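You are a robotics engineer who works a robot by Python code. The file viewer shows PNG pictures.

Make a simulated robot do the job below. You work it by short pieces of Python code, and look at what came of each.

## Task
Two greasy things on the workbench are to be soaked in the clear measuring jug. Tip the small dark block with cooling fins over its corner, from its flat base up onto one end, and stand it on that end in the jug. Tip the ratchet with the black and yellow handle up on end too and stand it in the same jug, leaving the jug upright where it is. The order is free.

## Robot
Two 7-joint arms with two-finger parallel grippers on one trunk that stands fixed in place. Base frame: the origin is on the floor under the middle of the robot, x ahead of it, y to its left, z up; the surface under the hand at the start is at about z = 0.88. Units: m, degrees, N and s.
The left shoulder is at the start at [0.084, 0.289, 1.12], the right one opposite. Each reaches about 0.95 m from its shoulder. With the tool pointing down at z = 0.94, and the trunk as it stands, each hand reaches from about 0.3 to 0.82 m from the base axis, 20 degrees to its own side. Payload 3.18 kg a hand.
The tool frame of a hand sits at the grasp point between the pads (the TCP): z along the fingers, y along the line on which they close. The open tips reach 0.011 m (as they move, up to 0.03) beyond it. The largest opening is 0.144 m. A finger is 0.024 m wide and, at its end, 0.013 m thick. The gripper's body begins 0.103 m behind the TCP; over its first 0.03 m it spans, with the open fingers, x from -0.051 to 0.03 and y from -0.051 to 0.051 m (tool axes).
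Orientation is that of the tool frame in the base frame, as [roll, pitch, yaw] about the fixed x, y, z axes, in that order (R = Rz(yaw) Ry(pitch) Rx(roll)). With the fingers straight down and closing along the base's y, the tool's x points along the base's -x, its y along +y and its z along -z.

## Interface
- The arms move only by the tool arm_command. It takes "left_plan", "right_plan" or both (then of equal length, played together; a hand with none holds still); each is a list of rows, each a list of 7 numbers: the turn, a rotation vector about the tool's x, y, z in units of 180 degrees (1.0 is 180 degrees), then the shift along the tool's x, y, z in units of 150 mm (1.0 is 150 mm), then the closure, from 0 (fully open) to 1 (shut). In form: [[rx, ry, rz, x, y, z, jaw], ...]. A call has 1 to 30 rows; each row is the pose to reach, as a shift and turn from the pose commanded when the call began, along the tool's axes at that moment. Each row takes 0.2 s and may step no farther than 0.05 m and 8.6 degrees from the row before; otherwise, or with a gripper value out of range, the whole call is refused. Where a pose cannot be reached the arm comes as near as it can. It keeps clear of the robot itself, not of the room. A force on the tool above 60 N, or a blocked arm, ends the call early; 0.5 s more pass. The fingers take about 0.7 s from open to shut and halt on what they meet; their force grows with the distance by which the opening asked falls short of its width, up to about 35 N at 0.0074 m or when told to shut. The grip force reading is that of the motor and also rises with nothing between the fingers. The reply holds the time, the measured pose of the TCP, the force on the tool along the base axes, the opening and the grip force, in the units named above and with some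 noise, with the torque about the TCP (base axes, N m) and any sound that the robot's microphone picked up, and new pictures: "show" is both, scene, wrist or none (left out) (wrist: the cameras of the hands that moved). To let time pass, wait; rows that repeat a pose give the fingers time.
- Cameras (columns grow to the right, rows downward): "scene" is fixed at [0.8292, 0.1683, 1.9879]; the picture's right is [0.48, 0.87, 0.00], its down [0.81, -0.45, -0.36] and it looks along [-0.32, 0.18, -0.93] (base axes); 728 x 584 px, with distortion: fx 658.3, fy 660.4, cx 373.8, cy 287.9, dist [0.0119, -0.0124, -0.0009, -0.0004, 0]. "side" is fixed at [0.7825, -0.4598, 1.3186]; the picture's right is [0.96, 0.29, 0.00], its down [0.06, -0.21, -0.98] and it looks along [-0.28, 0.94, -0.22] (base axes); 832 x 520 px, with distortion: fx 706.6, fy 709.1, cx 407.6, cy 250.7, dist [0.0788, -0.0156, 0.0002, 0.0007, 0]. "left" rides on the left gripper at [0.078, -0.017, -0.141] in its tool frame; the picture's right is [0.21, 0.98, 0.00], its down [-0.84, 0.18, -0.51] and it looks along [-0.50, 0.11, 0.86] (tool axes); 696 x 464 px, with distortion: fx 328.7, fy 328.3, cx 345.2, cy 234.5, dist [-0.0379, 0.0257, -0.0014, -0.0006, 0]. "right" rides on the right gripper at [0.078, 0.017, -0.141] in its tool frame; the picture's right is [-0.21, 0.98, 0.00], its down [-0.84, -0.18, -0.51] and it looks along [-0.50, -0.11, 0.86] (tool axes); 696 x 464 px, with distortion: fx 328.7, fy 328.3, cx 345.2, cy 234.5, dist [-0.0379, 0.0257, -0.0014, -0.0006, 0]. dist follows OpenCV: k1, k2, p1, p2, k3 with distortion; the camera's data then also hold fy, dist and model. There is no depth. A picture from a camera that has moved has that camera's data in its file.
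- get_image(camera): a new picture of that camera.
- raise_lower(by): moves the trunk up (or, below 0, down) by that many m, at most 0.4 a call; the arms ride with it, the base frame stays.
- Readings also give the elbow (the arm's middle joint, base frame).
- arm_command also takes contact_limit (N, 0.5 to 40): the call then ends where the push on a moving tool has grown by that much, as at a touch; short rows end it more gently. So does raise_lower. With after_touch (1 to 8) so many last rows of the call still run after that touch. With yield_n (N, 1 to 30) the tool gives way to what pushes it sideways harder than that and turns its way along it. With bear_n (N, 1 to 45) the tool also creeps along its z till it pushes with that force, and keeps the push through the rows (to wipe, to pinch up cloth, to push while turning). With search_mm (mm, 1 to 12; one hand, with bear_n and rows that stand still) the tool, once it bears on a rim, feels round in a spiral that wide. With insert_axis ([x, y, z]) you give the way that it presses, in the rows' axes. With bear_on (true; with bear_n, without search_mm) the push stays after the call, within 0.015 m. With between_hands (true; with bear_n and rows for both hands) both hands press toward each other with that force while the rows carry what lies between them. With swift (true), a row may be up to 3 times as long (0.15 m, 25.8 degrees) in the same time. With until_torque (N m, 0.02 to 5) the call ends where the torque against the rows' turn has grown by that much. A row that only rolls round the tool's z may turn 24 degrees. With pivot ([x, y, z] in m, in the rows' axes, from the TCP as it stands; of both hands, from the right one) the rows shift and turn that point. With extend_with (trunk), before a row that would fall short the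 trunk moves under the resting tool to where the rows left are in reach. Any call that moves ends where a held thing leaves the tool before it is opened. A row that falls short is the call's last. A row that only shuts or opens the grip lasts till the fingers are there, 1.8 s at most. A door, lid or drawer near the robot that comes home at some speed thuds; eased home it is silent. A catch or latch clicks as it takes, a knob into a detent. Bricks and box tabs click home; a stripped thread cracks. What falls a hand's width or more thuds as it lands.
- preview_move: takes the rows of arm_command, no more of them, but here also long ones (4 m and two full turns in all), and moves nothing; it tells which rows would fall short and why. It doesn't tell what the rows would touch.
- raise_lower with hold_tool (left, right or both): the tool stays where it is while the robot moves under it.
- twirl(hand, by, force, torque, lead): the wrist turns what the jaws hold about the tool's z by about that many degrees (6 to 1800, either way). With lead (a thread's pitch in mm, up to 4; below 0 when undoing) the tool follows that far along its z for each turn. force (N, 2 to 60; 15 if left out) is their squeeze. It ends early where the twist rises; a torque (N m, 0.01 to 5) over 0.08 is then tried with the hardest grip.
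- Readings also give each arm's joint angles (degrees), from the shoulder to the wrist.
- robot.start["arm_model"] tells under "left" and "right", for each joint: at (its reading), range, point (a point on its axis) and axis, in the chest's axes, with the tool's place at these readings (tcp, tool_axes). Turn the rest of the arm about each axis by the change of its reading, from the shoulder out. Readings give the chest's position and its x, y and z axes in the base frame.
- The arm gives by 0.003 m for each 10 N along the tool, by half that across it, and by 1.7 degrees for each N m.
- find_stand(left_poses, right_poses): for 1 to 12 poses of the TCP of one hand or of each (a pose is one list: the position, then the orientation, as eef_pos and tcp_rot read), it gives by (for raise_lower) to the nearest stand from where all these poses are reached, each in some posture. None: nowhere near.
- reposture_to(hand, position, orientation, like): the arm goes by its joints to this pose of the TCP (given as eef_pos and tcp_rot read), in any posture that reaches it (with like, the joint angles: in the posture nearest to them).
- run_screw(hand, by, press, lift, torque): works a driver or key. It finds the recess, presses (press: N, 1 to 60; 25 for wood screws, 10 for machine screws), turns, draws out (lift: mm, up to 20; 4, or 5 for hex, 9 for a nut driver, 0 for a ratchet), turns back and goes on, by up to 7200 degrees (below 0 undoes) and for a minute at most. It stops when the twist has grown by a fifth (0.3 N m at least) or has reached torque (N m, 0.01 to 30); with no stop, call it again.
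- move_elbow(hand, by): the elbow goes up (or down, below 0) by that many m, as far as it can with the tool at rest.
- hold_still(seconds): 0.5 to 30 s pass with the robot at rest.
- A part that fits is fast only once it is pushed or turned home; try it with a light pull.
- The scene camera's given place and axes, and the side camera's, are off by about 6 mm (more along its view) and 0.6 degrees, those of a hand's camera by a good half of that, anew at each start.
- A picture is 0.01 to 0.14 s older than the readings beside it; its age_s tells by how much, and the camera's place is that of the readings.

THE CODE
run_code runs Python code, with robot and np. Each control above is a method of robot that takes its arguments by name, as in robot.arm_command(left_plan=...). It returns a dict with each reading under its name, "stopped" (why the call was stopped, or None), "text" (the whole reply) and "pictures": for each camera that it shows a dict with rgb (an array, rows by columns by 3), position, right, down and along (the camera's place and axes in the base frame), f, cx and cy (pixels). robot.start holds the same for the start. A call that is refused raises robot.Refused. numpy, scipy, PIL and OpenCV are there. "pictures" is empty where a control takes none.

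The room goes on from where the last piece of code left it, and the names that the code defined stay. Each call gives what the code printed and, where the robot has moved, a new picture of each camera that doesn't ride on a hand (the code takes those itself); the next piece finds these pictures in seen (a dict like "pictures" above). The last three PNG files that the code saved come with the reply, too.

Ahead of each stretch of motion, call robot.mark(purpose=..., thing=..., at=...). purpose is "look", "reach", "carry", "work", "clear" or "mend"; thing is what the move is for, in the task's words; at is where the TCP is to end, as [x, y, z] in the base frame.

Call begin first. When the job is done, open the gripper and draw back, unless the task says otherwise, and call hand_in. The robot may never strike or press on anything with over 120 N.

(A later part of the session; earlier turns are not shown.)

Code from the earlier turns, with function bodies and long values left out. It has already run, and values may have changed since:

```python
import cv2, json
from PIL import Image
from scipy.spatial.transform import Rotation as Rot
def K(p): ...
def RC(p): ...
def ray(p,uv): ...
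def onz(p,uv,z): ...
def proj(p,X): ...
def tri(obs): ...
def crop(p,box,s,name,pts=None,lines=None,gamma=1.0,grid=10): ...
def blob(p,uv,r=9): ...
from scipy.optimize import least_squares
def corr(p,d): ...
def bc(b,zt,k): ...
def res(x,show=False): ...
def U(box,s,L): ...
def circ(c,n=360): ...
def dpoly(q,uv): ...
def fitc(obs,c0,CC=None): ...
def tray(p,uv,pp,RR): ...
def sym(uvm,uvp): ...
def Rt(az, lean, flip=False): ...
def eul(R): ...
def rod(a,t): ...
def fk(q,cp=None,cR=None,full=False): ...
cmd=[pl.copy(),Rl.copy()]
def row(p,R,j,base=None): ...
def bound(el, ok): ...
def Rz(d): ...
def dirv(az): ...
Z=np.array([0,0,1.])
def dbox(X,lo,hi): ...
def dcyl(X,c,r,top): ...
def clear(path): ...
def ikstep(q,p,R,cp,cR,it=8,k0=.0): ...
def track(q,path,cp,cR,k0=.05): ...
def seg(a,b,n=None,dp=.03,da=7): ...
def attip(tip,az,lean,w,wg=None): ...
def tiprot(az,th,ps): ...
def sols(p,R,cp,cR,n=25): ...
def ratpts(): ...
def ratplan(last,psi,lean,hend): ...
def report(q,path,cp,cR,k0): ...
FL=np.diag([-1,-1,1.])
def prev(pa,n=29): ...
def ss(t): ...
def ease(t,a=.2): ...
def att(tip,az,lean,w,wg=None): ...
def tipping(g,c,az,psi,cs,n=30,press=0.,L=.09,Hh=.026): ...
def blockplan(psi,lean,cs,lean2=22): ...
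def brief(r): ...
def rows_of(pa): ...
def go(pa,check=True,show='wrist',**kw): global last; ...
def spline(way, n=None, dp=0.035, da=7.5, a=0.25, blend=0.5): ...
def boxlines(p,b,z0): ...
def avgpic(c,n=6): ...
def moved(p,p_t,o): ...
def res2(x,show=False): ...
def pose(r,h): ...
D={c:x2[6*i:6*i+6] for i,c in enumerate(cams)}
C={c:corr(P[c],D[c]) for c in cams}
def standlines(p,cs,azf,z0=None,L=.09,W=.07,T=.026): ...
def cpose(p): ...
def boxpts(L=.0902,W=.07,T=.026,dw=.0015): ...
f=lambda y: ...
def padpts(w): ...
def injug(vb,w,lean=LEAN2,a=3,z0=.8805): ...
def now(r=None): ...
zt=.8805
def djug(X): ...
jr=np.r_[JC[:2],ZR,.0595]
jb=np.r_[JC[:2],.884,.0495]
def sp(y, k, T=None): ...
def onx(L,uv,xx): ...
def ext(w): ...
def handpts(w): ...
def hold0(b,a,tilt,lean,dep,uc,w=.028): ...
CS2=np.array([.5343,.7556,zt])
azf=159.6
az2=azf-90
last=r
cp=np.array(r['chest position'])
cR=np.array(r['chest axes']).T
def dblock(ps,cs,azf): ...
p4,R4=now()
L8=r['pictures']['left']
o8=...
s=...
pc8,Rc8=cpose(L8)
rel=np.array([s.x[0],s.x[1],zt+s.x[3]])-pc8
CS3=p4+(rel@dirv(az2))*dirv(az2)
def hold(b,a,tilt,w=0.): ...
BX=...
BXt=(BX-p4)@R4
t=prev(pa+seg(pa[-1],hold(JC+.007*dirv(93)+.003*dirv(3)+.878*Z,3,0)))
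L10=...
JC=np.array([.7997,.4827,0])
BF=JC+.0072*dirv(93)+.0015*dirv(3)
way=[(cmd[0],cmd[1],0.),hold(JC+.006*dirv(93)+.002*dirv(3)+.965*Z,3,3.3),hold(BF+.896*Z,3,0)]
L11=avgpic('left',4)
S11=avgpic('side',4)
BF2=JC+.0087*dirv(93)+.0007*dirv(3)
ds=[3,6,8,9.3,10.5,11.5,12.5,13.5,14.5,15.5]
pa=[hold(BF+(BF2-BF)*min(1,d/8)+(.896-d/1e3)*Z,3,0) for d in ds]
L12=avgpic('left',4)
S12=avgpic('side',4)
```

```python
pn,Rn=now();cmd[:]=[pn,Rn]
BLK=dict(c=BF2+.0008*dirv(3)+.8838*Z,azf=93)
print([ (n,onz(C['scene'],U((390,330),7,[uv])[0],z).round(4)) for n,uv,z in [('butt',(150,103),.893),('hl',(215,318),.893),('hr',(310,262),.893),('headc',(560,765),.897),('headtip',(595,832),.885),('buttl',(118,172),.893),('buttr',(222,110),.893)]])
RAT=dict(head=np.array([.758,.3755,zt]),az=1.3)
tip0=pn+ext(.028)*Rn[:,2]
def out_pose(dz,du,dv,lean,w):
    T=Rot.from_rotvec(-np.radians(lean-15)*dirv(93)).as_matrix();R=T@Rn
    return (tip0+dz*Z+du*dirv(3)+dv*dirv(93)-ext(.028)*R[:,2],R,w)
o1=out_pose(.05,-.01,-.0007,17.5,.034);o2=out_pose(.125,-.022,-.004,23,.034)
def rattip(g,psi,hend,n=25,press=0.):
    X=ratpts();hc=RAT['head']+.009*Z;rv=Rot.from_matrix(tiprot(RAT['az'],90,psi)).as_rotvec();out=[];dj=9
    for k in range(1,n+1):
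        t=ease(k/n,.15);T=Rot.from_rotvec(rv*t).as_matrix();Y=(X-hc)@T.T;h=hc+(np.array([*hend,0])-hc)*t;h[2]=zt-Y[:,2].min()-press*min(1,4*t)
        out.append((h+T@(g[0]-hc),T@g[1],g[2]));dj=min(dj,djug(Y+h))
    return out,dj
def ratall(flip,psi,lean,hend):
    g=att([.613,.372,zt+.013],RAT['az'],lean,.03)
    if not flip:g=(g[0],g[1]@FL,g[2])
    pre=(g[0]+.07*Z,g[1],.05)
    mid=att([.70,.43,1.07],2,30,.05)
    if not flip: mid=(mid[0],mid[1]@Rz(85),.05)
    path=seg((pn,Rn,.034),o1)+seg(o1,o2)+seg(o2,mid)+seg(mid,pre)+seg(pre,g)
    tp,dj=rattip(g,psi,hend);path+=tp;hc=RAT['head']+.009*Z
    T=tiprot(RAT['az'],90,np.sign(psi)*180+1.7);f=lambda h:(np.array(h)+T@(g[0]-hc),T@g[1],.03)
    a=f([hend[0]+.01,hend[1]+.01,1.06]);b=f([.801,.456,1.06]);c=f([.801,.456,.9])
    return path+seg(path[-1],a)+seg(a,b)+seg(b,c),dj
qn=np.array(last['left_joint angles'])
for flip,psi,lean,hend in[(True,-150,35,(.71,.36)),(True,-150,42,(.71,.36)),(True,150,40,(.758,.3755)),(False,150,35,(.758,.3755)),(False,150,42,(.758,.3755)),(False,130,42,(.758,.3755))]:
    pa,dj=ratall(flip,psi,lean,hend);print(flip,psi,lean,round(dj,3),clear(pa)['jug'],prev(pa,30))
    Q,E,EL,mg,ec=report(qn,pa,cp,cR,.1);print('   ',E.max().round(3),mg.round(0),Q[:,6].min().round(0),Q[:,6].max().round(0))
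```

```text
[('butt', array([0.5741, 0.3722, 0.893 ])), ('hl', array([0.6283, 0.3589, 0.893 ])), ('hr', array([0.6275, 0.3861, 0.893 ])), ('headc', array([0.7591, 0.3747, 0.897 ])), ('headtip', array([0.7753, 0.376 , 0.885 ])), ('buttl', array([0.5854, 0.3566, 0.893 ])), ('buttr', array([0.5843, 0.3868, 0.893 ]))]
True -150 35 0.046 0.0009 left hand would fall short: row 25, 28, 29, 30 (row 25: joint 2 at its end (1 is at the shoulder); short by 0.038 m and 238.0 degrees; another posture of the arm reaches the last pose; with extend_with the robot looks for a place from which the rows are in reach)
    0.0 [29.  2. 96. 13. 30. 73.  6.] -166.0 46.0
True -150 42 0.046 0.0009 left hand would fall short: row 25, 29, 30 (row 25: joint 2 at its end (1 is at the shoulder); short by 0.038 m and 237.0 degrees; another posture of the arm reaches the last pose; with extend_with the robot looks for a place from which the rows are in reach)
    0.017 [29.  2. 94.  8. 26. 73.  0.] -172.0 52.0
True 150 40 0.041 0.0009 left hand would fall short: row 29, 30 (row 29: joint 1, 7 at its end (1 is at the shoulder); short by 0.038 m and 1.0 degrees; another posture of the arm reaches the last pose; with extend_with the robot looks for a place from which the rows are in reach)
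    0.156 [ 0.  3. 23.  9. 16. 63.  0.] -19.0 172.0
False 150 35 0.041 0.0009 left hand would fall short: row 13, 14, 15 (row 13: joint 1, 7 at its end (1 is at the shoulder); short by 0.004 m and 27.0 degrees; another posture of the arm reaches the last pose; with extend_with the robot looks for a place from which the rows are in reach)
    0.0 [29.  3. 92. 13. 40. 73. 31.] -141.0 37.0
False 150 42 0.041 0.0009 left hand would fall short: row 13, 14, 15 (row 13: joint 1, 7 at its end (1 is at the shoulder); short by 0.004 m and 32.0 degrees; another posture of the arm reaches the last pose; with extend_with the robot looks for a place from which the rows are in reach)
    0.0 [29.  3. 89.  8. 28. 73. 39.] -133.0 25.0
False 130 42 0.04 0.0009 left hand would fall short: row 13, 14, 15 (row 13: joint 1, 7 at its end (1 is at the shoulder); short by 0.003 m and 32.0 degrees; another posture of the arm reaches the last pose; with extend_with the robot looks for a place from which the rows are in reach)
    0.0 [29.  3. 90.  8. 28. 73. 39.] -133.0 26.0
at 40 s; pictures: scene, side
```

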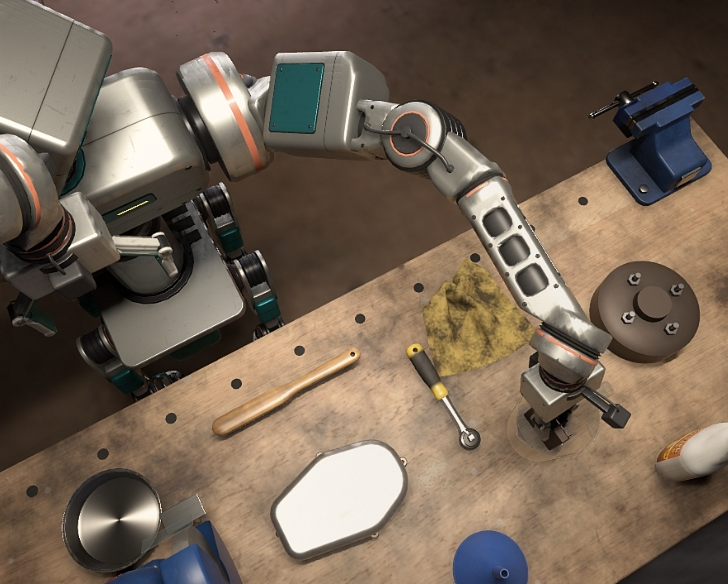

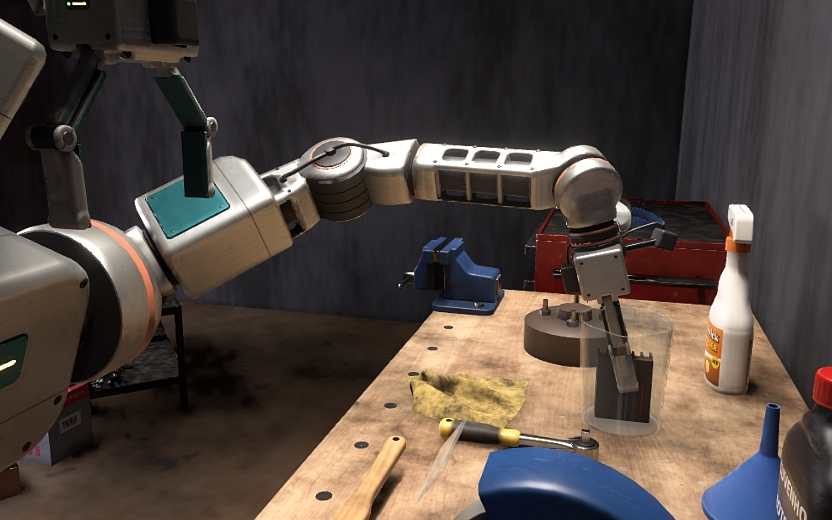

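```python
def rows_of(pa):
    out=[];pv=np.zeros(3)
    for p,R,w in pa:
        r_=row(p,R,round(float(np.clip(1-w/.144,0,1)),4));v=np.array(r_[:3]);n=np.linalg.norm(v)
        if n>1e-6:
            v2=v*(n-2)/n
            if np.linalg.norm(v2-pv)<np.linalg.norm(v-pv):v=v2
        pv=v;out.append([float(a) for a in list(v)+r_[3:]])
    return out
def prev(pa,n=30):
    idx=np.unique(np.round(np.linspace(0,len(pa)-1,min(n,len(pa)))).astype(int));rows=rows_of(pa)
    try: return robot.preview_move(left_plan=[rows[i] for i in idx])['text']
    except robot.Refused as ex: return 'refused '+str(ex)
for flip,psi,lean,hend in[(True,-150,30,(.71,.36)),(True,-150,35,(.71,.36)),(True,-150,42,(.71,.36)),(False,150,35,(.758,.3755)),(False,150,42,(.758,.3755)),(False,130,42,(.758,.3755))]:
    pa,dj=ratall(flip,psi,lean,hend);print(flip,psi,lean,round(dj,3),clear(pa)['benchB'],prev(pa,30))
```

```text
True -150 30 0.046 0.1007 every row is in reach
True -150 35 0.046 0.0908 every row is in reach
True -150 42 0.046 0.076 left hand would fall short: row 27 (row 27: joint 7 at its end (1 is at the shoulder); short by 0.012 m and 0.0 degrees; another posture of the arm reaches the last pose; with extend_with the robot looks for a place from which the rows are in reach)
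False 150 35 0.041 0.0836 every row is in reach
False 150 42 0.041 0.0615 every row is in reach
False 130 42 0.04 0.0615 every row is in reach
at 40 s; pictures: scene, side
```

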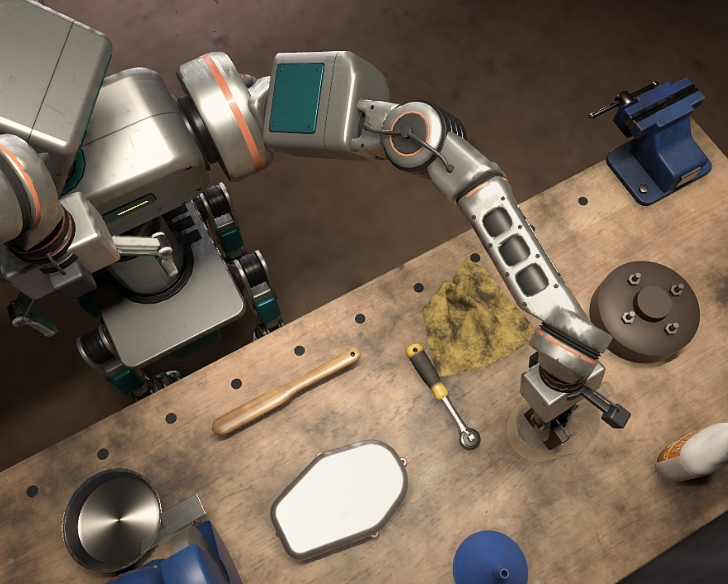

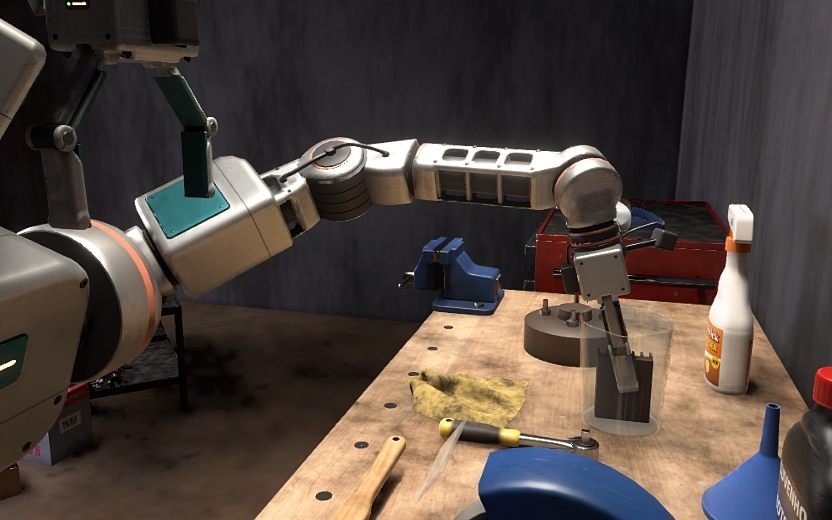

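```python
W0=.033
o0=out_pose(0,0,-.0006,15,W0);o1=out_pose(.05,-.01,-.0007,17.5,W0);o2=out_pose(.125,-.025,-.004,23,W0)
pa=[(pn,Rn,W0)]+[(p,R,W0) for p,R,w in spline([o0,o1,o2],n=8,dp=.02,blend=1.5)]
print([float(clear([x_])['jug']) for x_ in pa])
robot.mark(purpose='clear',thing='small dark block with cooling fins',at=list(map(float,o2[0])))
r=go(pa)
L13=avgpic('left',4);S13=avgpic('side',4)
crop(L13,(200,60,520,340),4,'a.png',grid=20,lines=[proj(corr(L13,D['left']),circ(c,60))[i:i+2] for c in(jr,jb) for i in range(0,58,3)]+standlines(corr(L13,D['left']),BLK['c'],93,T=.028)[1:2],gamma=.8)
crop(S13,(550,260,710,450),5,'b.png',gamma=.8,grid=20)
```

```text
[0.0022, 0.0026, 0.0018, 0.0036, 0.0107, 0.0134, 0.0165, 0.0259, 0.0301]
t 42.1 stop None p [0.77   0.487  1.0825] F [-0.2, 0.7, 0.0] T [0.0, -0.01, 0.01] w 0.0324 gf 0.1 q [-24.3, 140.8, 43.4, 59.7, -84.9, 88.3, -14.6] el [0.3391, 0.5004, 1.2527]
 off [-0.0017  0.0011  0.0001] [ 0.1  -0.2  -0.16]
at 42 s; pictures: scene, side, a.png, b.png
```

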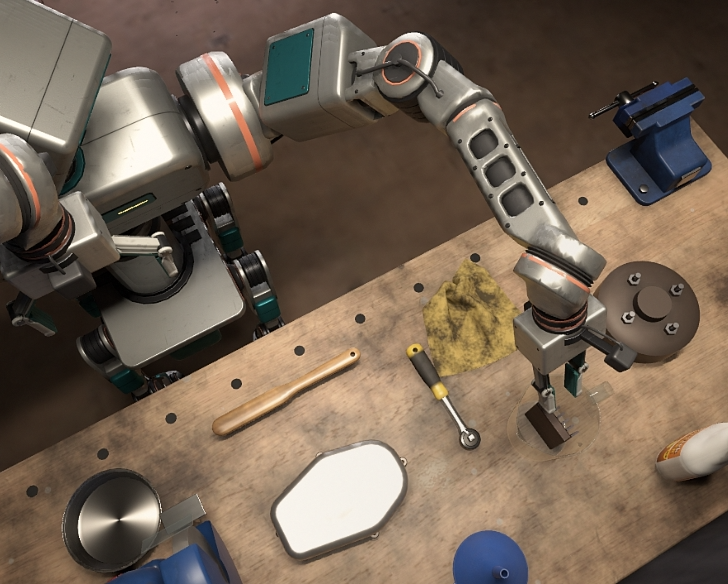

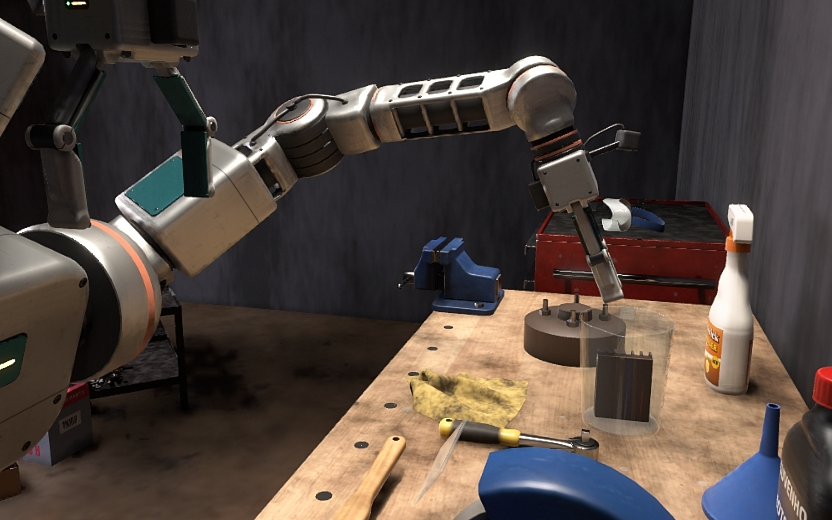

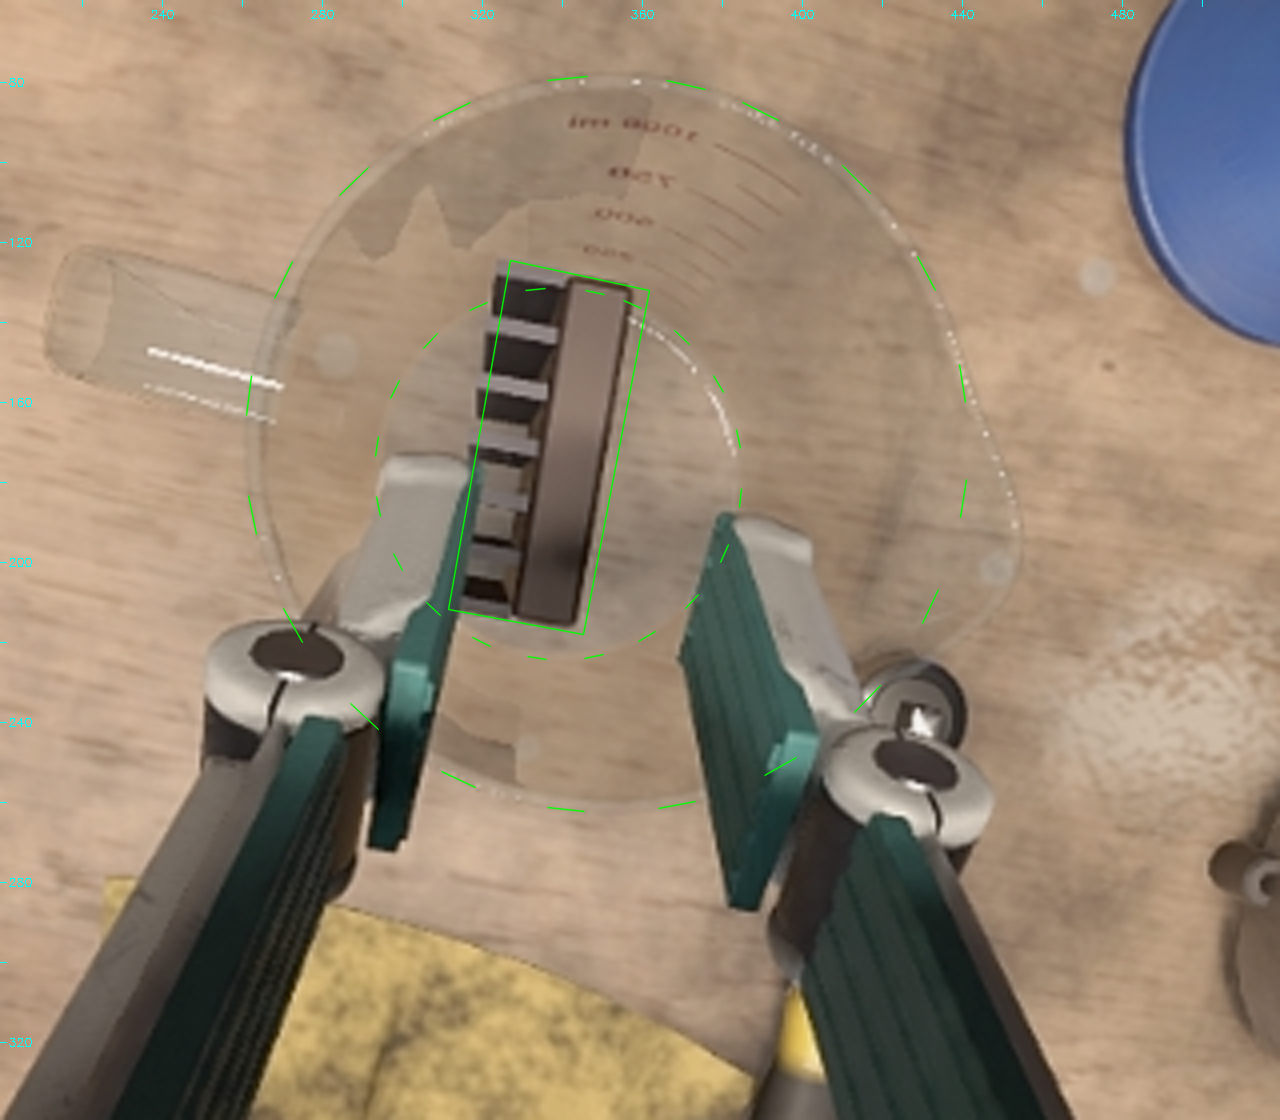

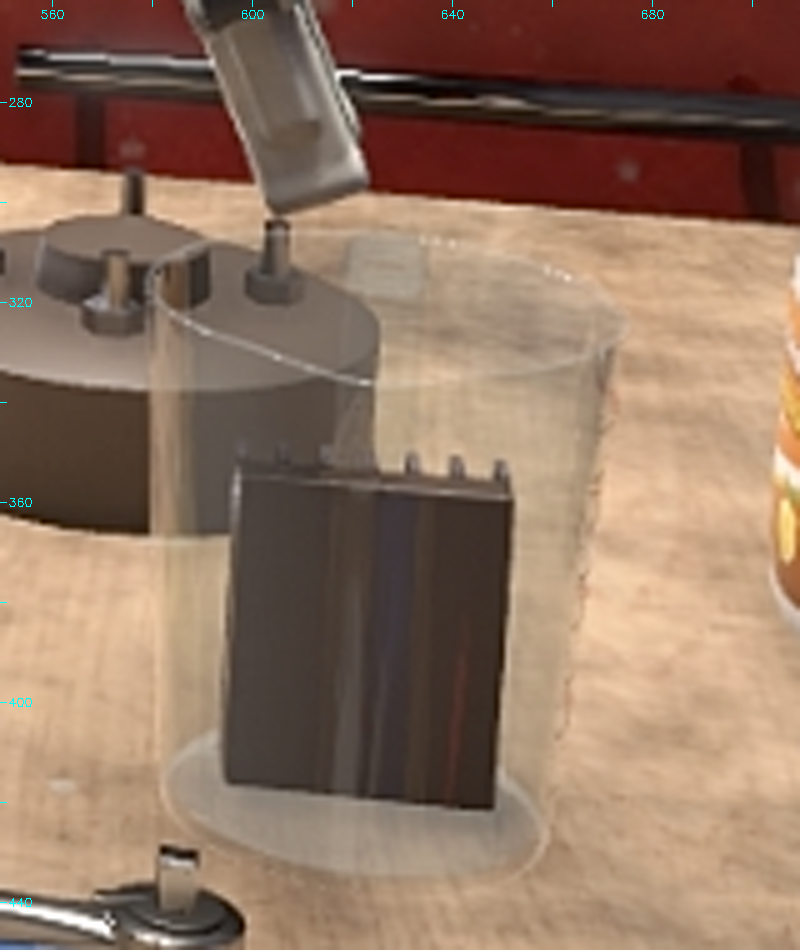

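```python
pn,Rn=now();cmd[:]=[pn,Rn]
LR=42
def atn(tip,az,lean,w,wg=.03):
    R=Rt(az,lean);return (np.array(tip,float)-ext(wg)*R[:,2],R,w)
g=atn([.613,.3722,zt+.013],RAT['az'],LR,.03)
pre=(g[0]+.05*Z-.012*dirv(0),g[1],.05)
mid=att([.68,.425,1.04],2,33,.05,.03);mid=(mid[0],mid[1]@Rz(90),.05)
pa=spline([(pn,Rn,.033),mid,pre],n=25,a=.12,blend=3)
pa=[(p,R,.033 if i<6 else .05) for i,(p,R,w) in enumerate(pa)]
print(clear(pa),max(np.degrees(Rot.from_matrix(a[1].T@b[1]).magnitude()) for a,b in zip(pa[:-1],pa[1:])))
robot.mark(purpose='reach',thing='ratchet with the black and yellow handle',at=list(map(float,g[0])))
r=go(pa)
L14=avgpic('left',4);S14=avgpic('side',4);print(cpose(L14)[0]-cmd[0])
crop(L14,(180,0,520,300),4,'a.png',grid=20,gamma=.8,pts=proj(corr(L14,D['left']),ratpts()[::1][-96:]))
crop(L14,(0,0,696,464),2,'c.png',grid=20,gamma=.8)
crop(S14,(395,340,615,475),6,'b.png',gamma=.8,grid=20)
```

```text
{'vise': np.float64(0.4465), 'drum': np.float64(0.1883), 'jug': np.float64(0.0196), 'bottle': np.float64(0.157), 'benchF': np.float64(0.0551), 'benchB': np.float64(0.1115)} 8.284705466034517
t 47.5 stop None p [0.5816 0.3715 0.9643] F [0.4, 0.6, -0.5] T [0.0, 0.0, 0.0] w 0.0495 gf 0.1 q [7.3, 118.5, 19.8, 136.2, -124.2, 62.3, -125.2] el [0.1877, 0.6006, 1.2319]
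 off [-0.0008 -0.0005  0.0009] [-0.23  0.09  0.1 ]
[0.00021878 0.00040726 0.00004299]
at 47 s; pictures: scene, side, a.png, c.png, b.png
```

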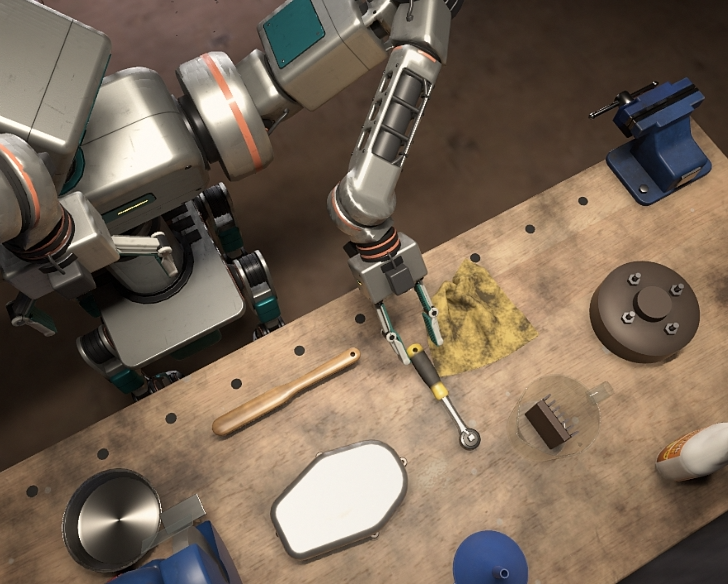

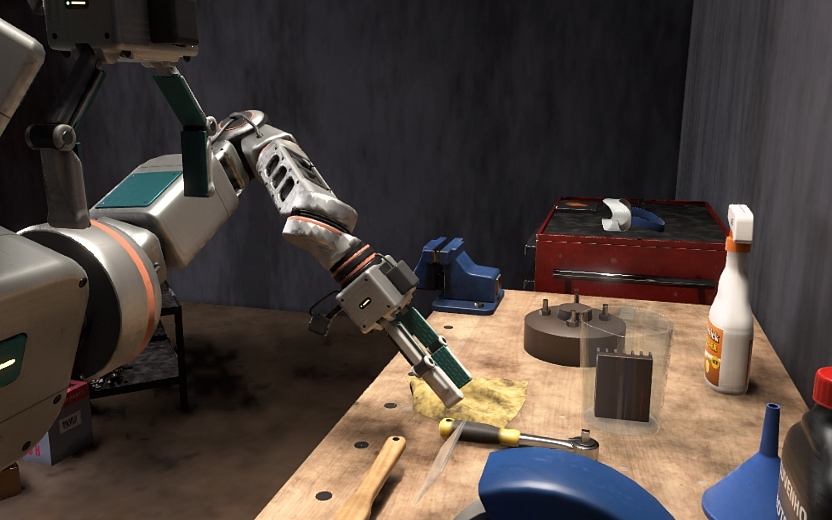

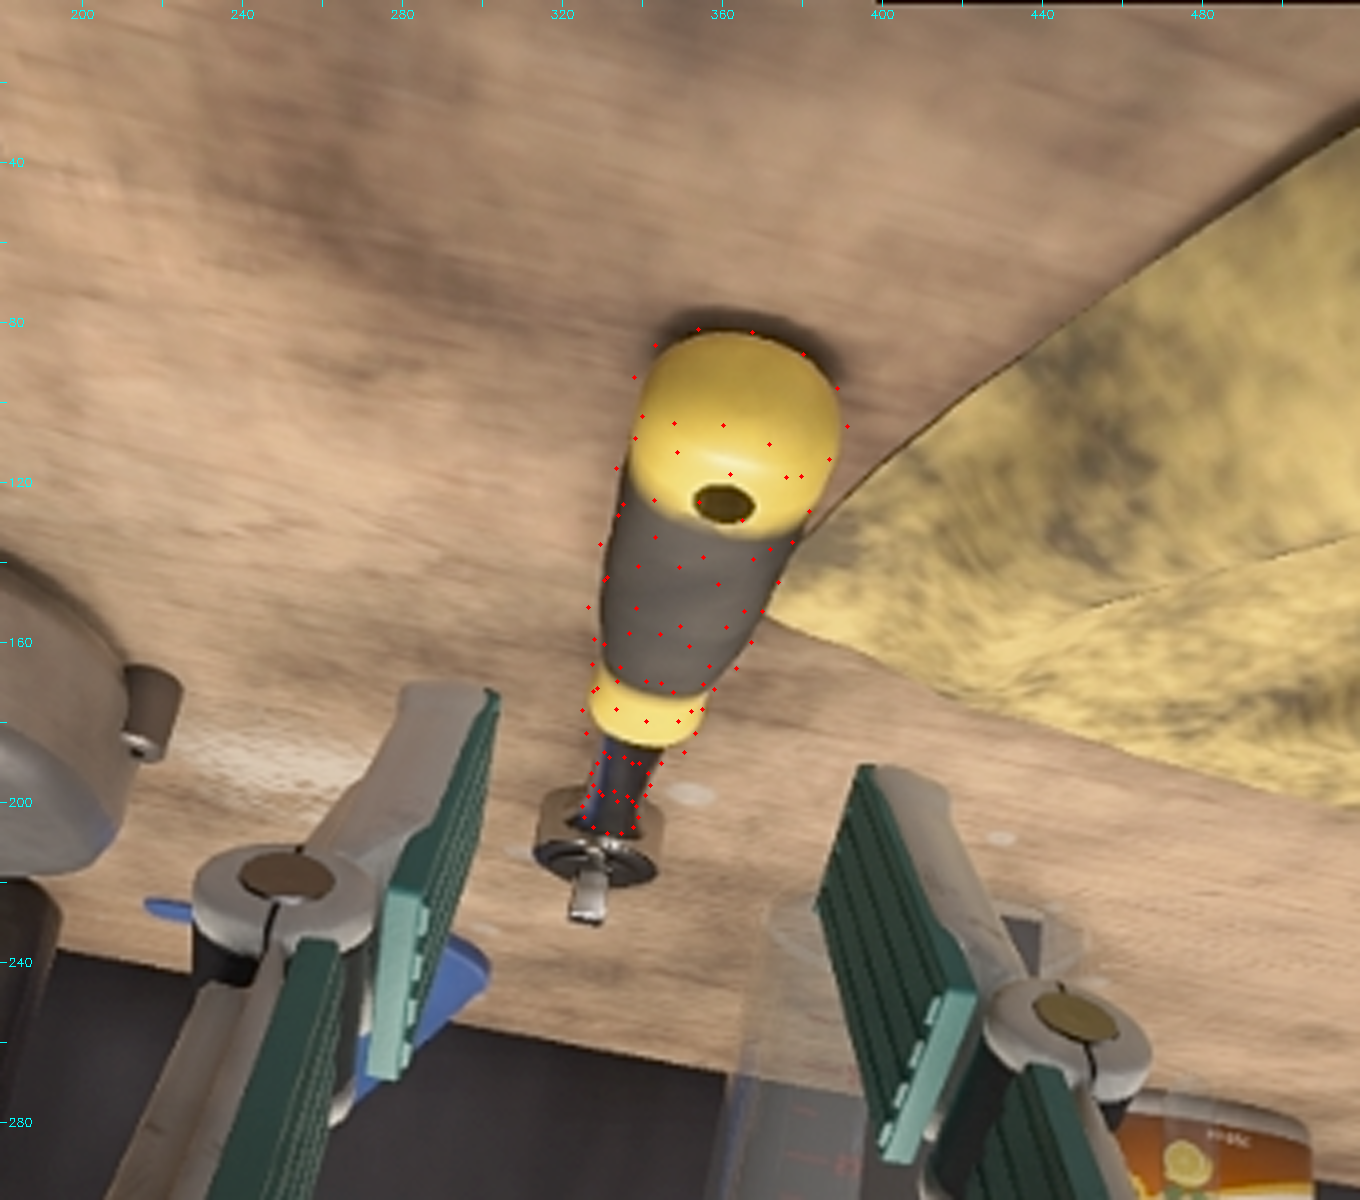

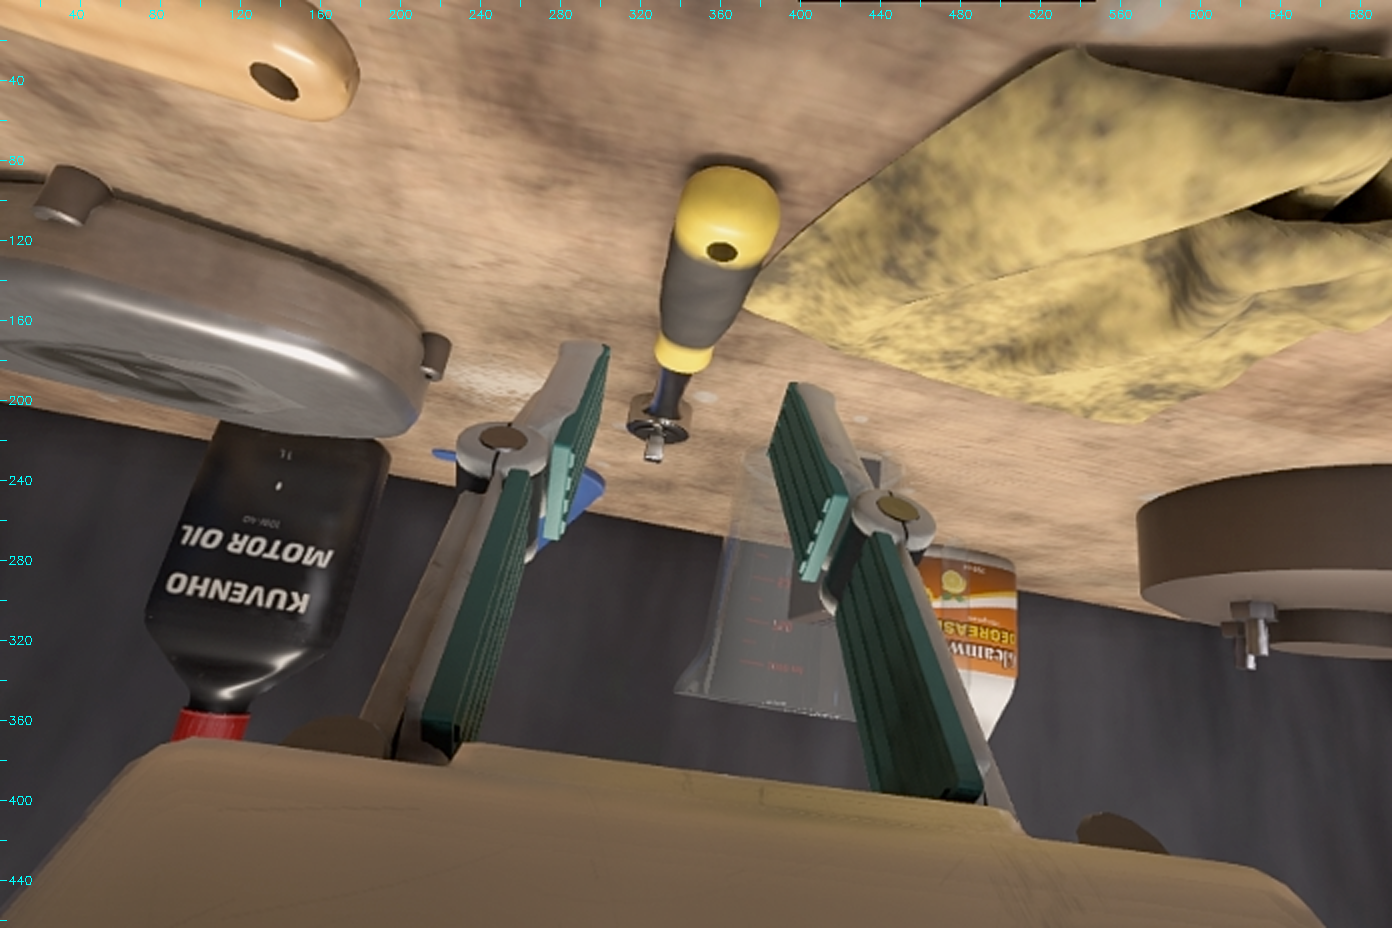

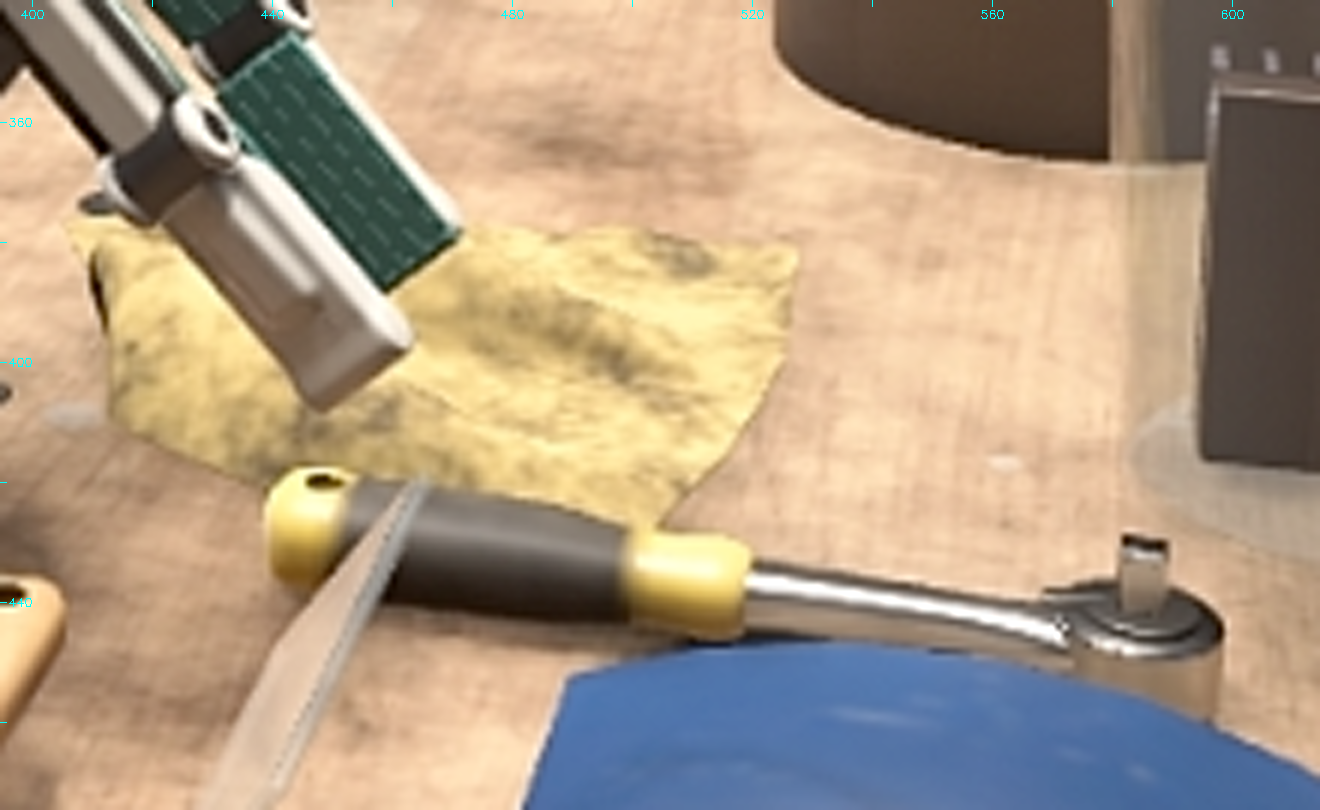

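```python
c14=corr(L14,D['left']);c13=corr(L13,D['left'])
hole,e1=tri([(c14,U((180,0),4,[(723,504)])[0]),(C['side'],(448.6,419.7)),(C['scene'],(414.8,349.4))]);print(hole,e1)
sq,e1=tri([(c14,U((180,0),4,[(586,917)])[0]),(C['side'],(585.5,429.6)),(C['scene'],(471,436.9))]);print(sq,e1)
hl,hr=[onz(c14,uv,.899) for uv in U((180,0),4,[(533,850),(659,872)])];print(hl,hr,np.linalg.norm(hl-hr))
print([onz(c14,uv,.8925).round(4) for uv in U((180,0),4,[(618,505),(803,540)])])
g=atn([.608,.3722,zt+.012],1.3,LR,.03)
pa=[(p,R,.04) for p,R,w in spline([(cmd[0],cmd[1],.04),g],n=7)]
print(clear(pa+[(g[0],g[1],.027)]))
r=go(pa)
r=go([(cmd[0],cmd[1],0.)])
L15=avgpic('left',4);S15=avgpic('side',4);print(cpose(L15)[0]-cmd[0])
crop(L15,(200,80,520,340),4,'a.png',grid=20,gamma=.7)
crop(S15,(395,340,615,475),6,'b.png',gamma=.8,grid=20)
```

```text
[0.58742187 0.372015   0.90326742] [array([-0.6,  1.2]), array([-0.4,  0.6]), array([ 0.3, -0.2])]
[0.75861928 0.37589697 0.91189899] [array([0.1, 1.6]), array([-0.6,  1.4]), array([ 0.3, -0. ])]
[0.74722445 0.35853505 0.899     ] [0.74502843 0.39107835 0.899     ] 0.03261730089874471
[array([0.6071, 0.3586, 0.8925]), array([0.605 , 0.388 , 0.8925])]
{'vise': np.float64(0.4611), 'drum': np.float64(0.2696), 'jug': np.float64(0.148), 'bottle': np.float64(0.3641), 'benchF': np.float64(0.0039), 'benchB': np.float64(0.0605)}
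t 49.4 stop None p [0.589  0.3702 0.9134] F [-0.6, 0.4, -0.3] T [0.0, -0.01, -0.03] w 0.0397 gf 0.0 q [-0.9, 117.7, 19.4, 137.2, -135.1, 60.1, -117.4] el [0.2118, 0.6057, 1.2138]
 off [-0.0004 -0.0018  0.001 ] [-0.15 -0.    0.07]
t 50.2 stop None p [0.5893 0.3703 0.9134] F [1.5, -0.3, 0.2] T [0.01, 0.02, 0.02] w 0.0294 gf 35.2 q [-0.9, 117.8, 19.4, 137.2, -135.1, 60.1, -117.3] el [0.2118, 0.6057, 1.2138]
 off [-0.0001 -0.0017  0.001 ] [-0.15 -0.    0.07]
[-0.00045993 -0.00061417  0.00023392]
at 50 s; pictures: scene, side, a.png, b.png
```

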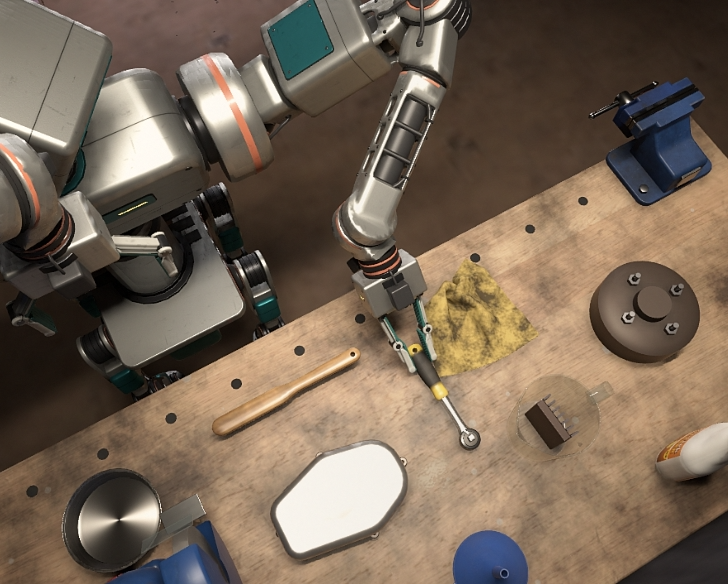

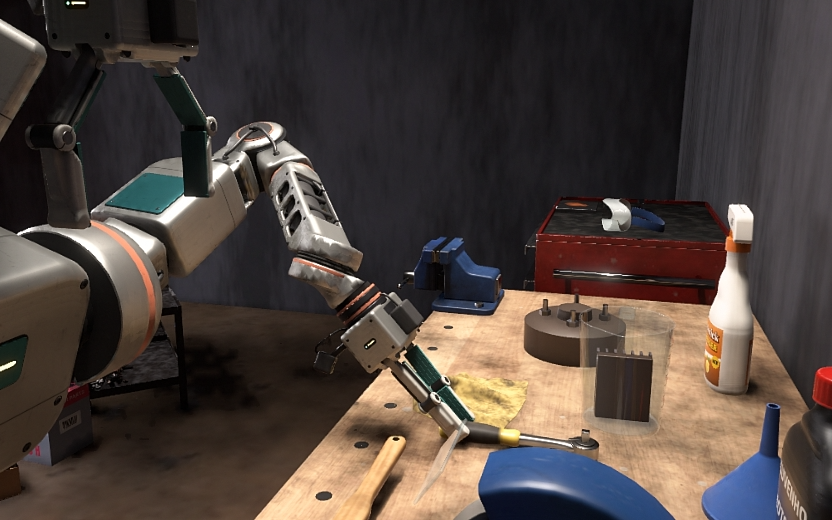

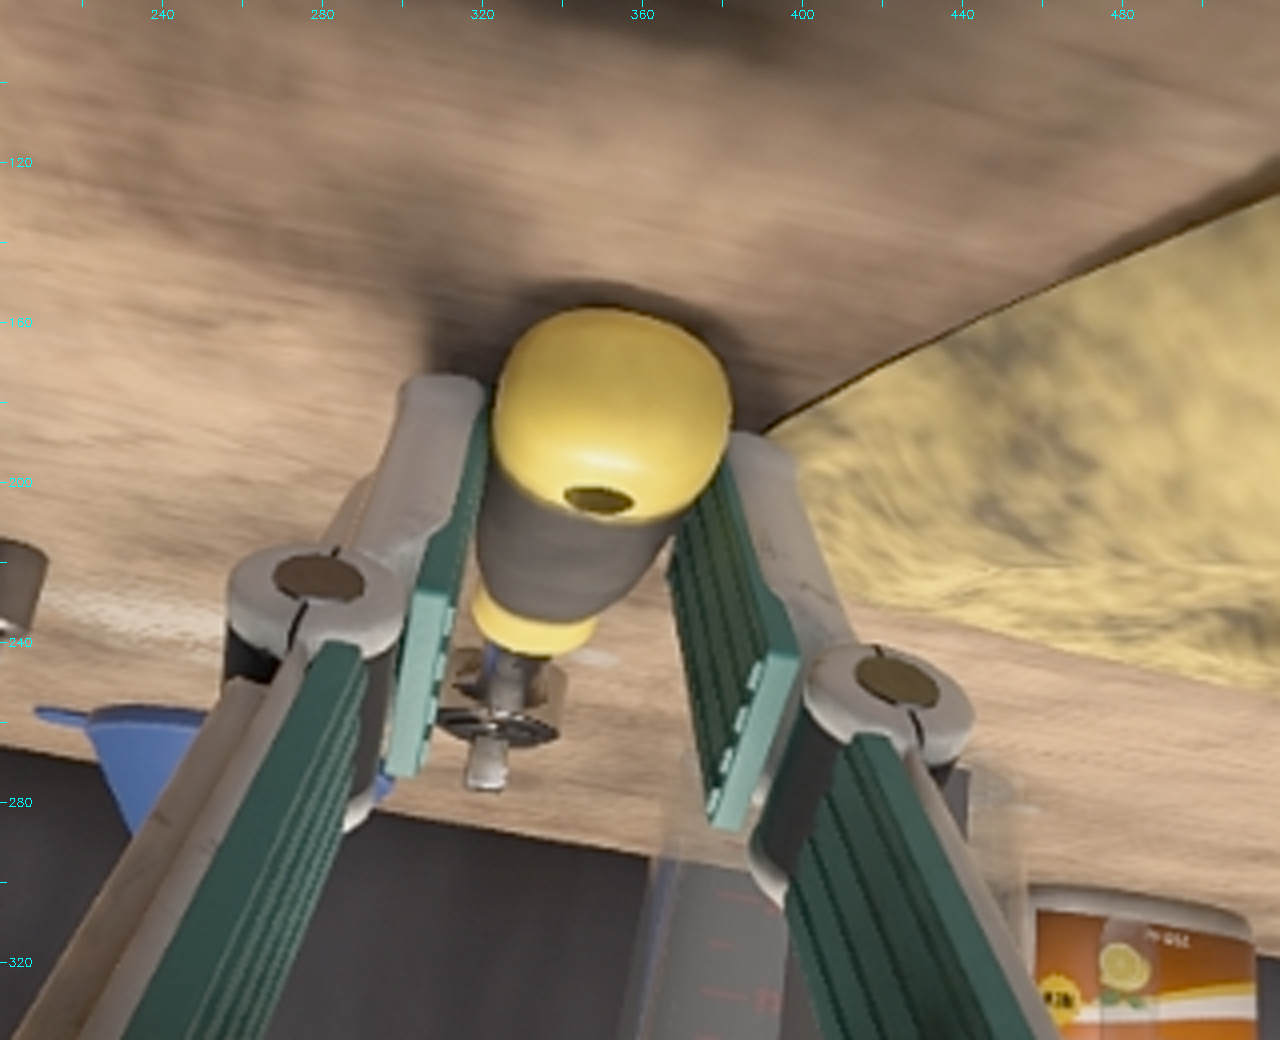

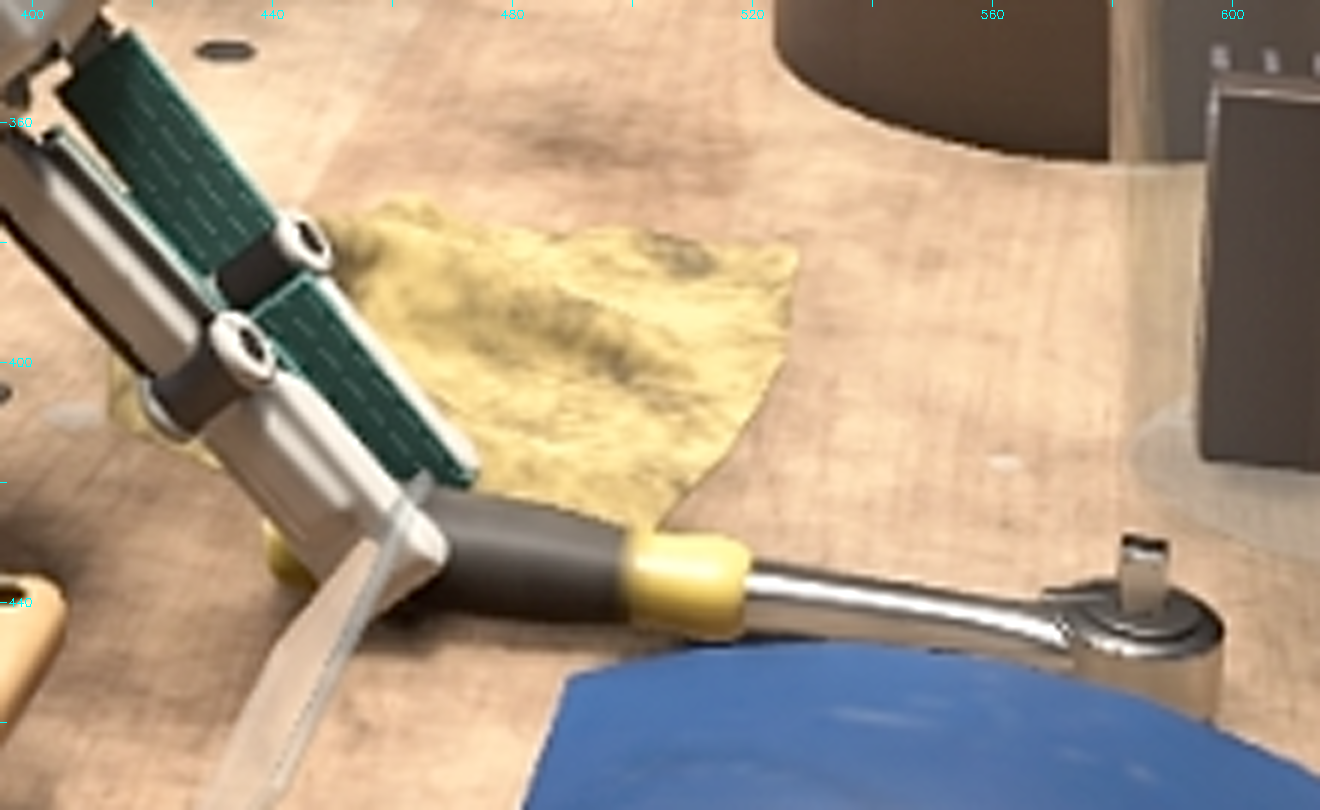

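```python
RAT=dict(head=np.array([.7586,.3755,zt]),az=1.35)
def ratpts():
    e=dirv(RAT['az']);w=dirv(RAT['az']+90);h=RAT['head'];X=[]
    for a in np.radians(np.arange(0,360,3)):
        for z,r in((0,.0155),(.0013,.0168),(.017,.0168),(.018,.0155)): X.append(h+r*(np.cos(a)*e+np.sin(a)*w)+z*Z)
    for a in(-1,1):
        for b in(-1,1):X.append(h+.0048*(a*e+b*w)+.0315*Z)
    for s,r in((.03,.007),(.05,.007),(.08,.012),(.1,.012),(.11,.0135),(.12,.0147),(.13,.0147),(.14,.0147),(.16,.0147),(.18,.014)):
        for a in np.radians(np.arange(0,360,30)): X.append(h-s*e+.012*Z+r*(np.cos(a)*w+.8*np.sin(a)*Z))
    return np.array(X)
pg,Rg=now();cmd[:]=[pg,Rg]
X=ratpts();hc=RAT['head']+.009*Z
v1=Rot.from_matrix(tiprot(RAT['az'],40,15)).as_rotvec();v2=Rot.from_matrix(tiprot(RAT['az'],89.3,150)).as_rotvec()
tt=np.linspace(0,1,601);RS=Rot.from_rotvec(2*(tt*(1-tt))[:,None]*v1+(tt**2)[:,None]*v2);Ms=RS.as_matrix()
arc=np.r_[0,np.cumsum((RS[1:]*RS[:-1].inv()).magnitude())];hs=[hc.copy()]
for i in range(1,601):
    Y=(X-hc)@Ms[i].T;k=Y[:,2].argmin();h=hs[-1]+Ms[i-1]@(X[k]-hc)-Y[k];h[2]=zt-Y[k,2];hs.append(h)
N=28;idx=[min(600,int(np.searchsorted(arc,ease(k/N,.15)*arc[-1]-1e-9))) for k in range(1,N+1)]
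pa=[(hs[i]+Ms[i]@(pg-hc)-.0008*min(1,k/5)*Z,Ms[i]@Rg,0.) for k,i in enumerate(idx)]
SP=np.array([.798,.412,1.025])
print(np.degrees(arc[-1]),hs[-1],clear([(p,R,.03) for p,R,w in pa]),min(djug((X-hc)@Ms[i].T+hs[i]) for i in idx),min(np.linalg.norm(np.r_[handpts(.03)[0]@R.T+p,(X-pg)@Rg@R.T+p]-SP,axis=1).min() for p,R,w in pa))
print(np.array([p for p,R,w in pa])[::3].round(3))
Tf=tiprot(RAT['az'],89.3,181.7);f=lambda h:(np.array(h)+Tf@(pg-hc),Tf@Rg,0.)
t=prev(pa+seg(pa[-1],f([.775,.38,1.06]))+seg(f([.775,.38,1.06]),f([.801,.456,1.06]))+seg(f([.801,.456,1.06]),f([.801,.456,.9])));print(t)
if 'every' in t:
    robot.mark(purpose='work',thing='ratchet with the black and yellow handle',at=list(map(float,pa[-1][0])))
    r=go(pa)
    L16=avgpic('left',4);S16=avgpic('side',4);print(cpose(L16)[0]-cmd[0])
    Image.fromarray(cv2.resize(np.hstack([L15['rgb'][130:330,260:440],L16['rgb'][130:330,260:440]]),None,fx=4,fy=4,interpolation=cv2.INTER_CUBIC)).save('a.png')
    crop(S16,(520,250,710,475),5,'b.png',gamma=.8,grid=20)
```

```text
165.08429066434607 [0.77170509 0.39297988 0.89739282] {'vise': np.float64(0.4303), 'drum': np.float64(0.2267), 'jug': np.float64(0.0136), 'bottle': np.float64(0.2303), 'benchF': np.float64(0.0069), 'benchB': np.float64(0.0659)} 0.019749599090404777 0.019155248231983217
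[[0.59  0.37  0.916]
 [0.601 0.355 0.948]
 [0.626 0.332 0.984]
 [0.653 0.319 1.009]
 [0.68  0.317 1.028]
 [0.706 0.325 1.045]
 [0.727 0.343 1.057]
 [0.743 0.367 1.064]
 [0.751 0.394 1.067]
 [0.753 0.404 1.066]]
every row is in reach
t 56.4 stop None p [0.7536 0.4051 1.0652] F [-0.2, 0.8, -1.0] T [0.13, -0.02, -0.02] w 0.0294 gf 35.1 q [-12.8, 125.6, 35.0, 89.0, -62.8, 48.2, -27.2] el [0.266, 0.5746, 1.2329]
 off [ 0.0009  0.0005 -0.0005] [0.41 0.01 0.27]
[ 0.00244757  0.00095363 -0.00004794]
at 56 s; pictures: scene, side, a.png, b.png
```

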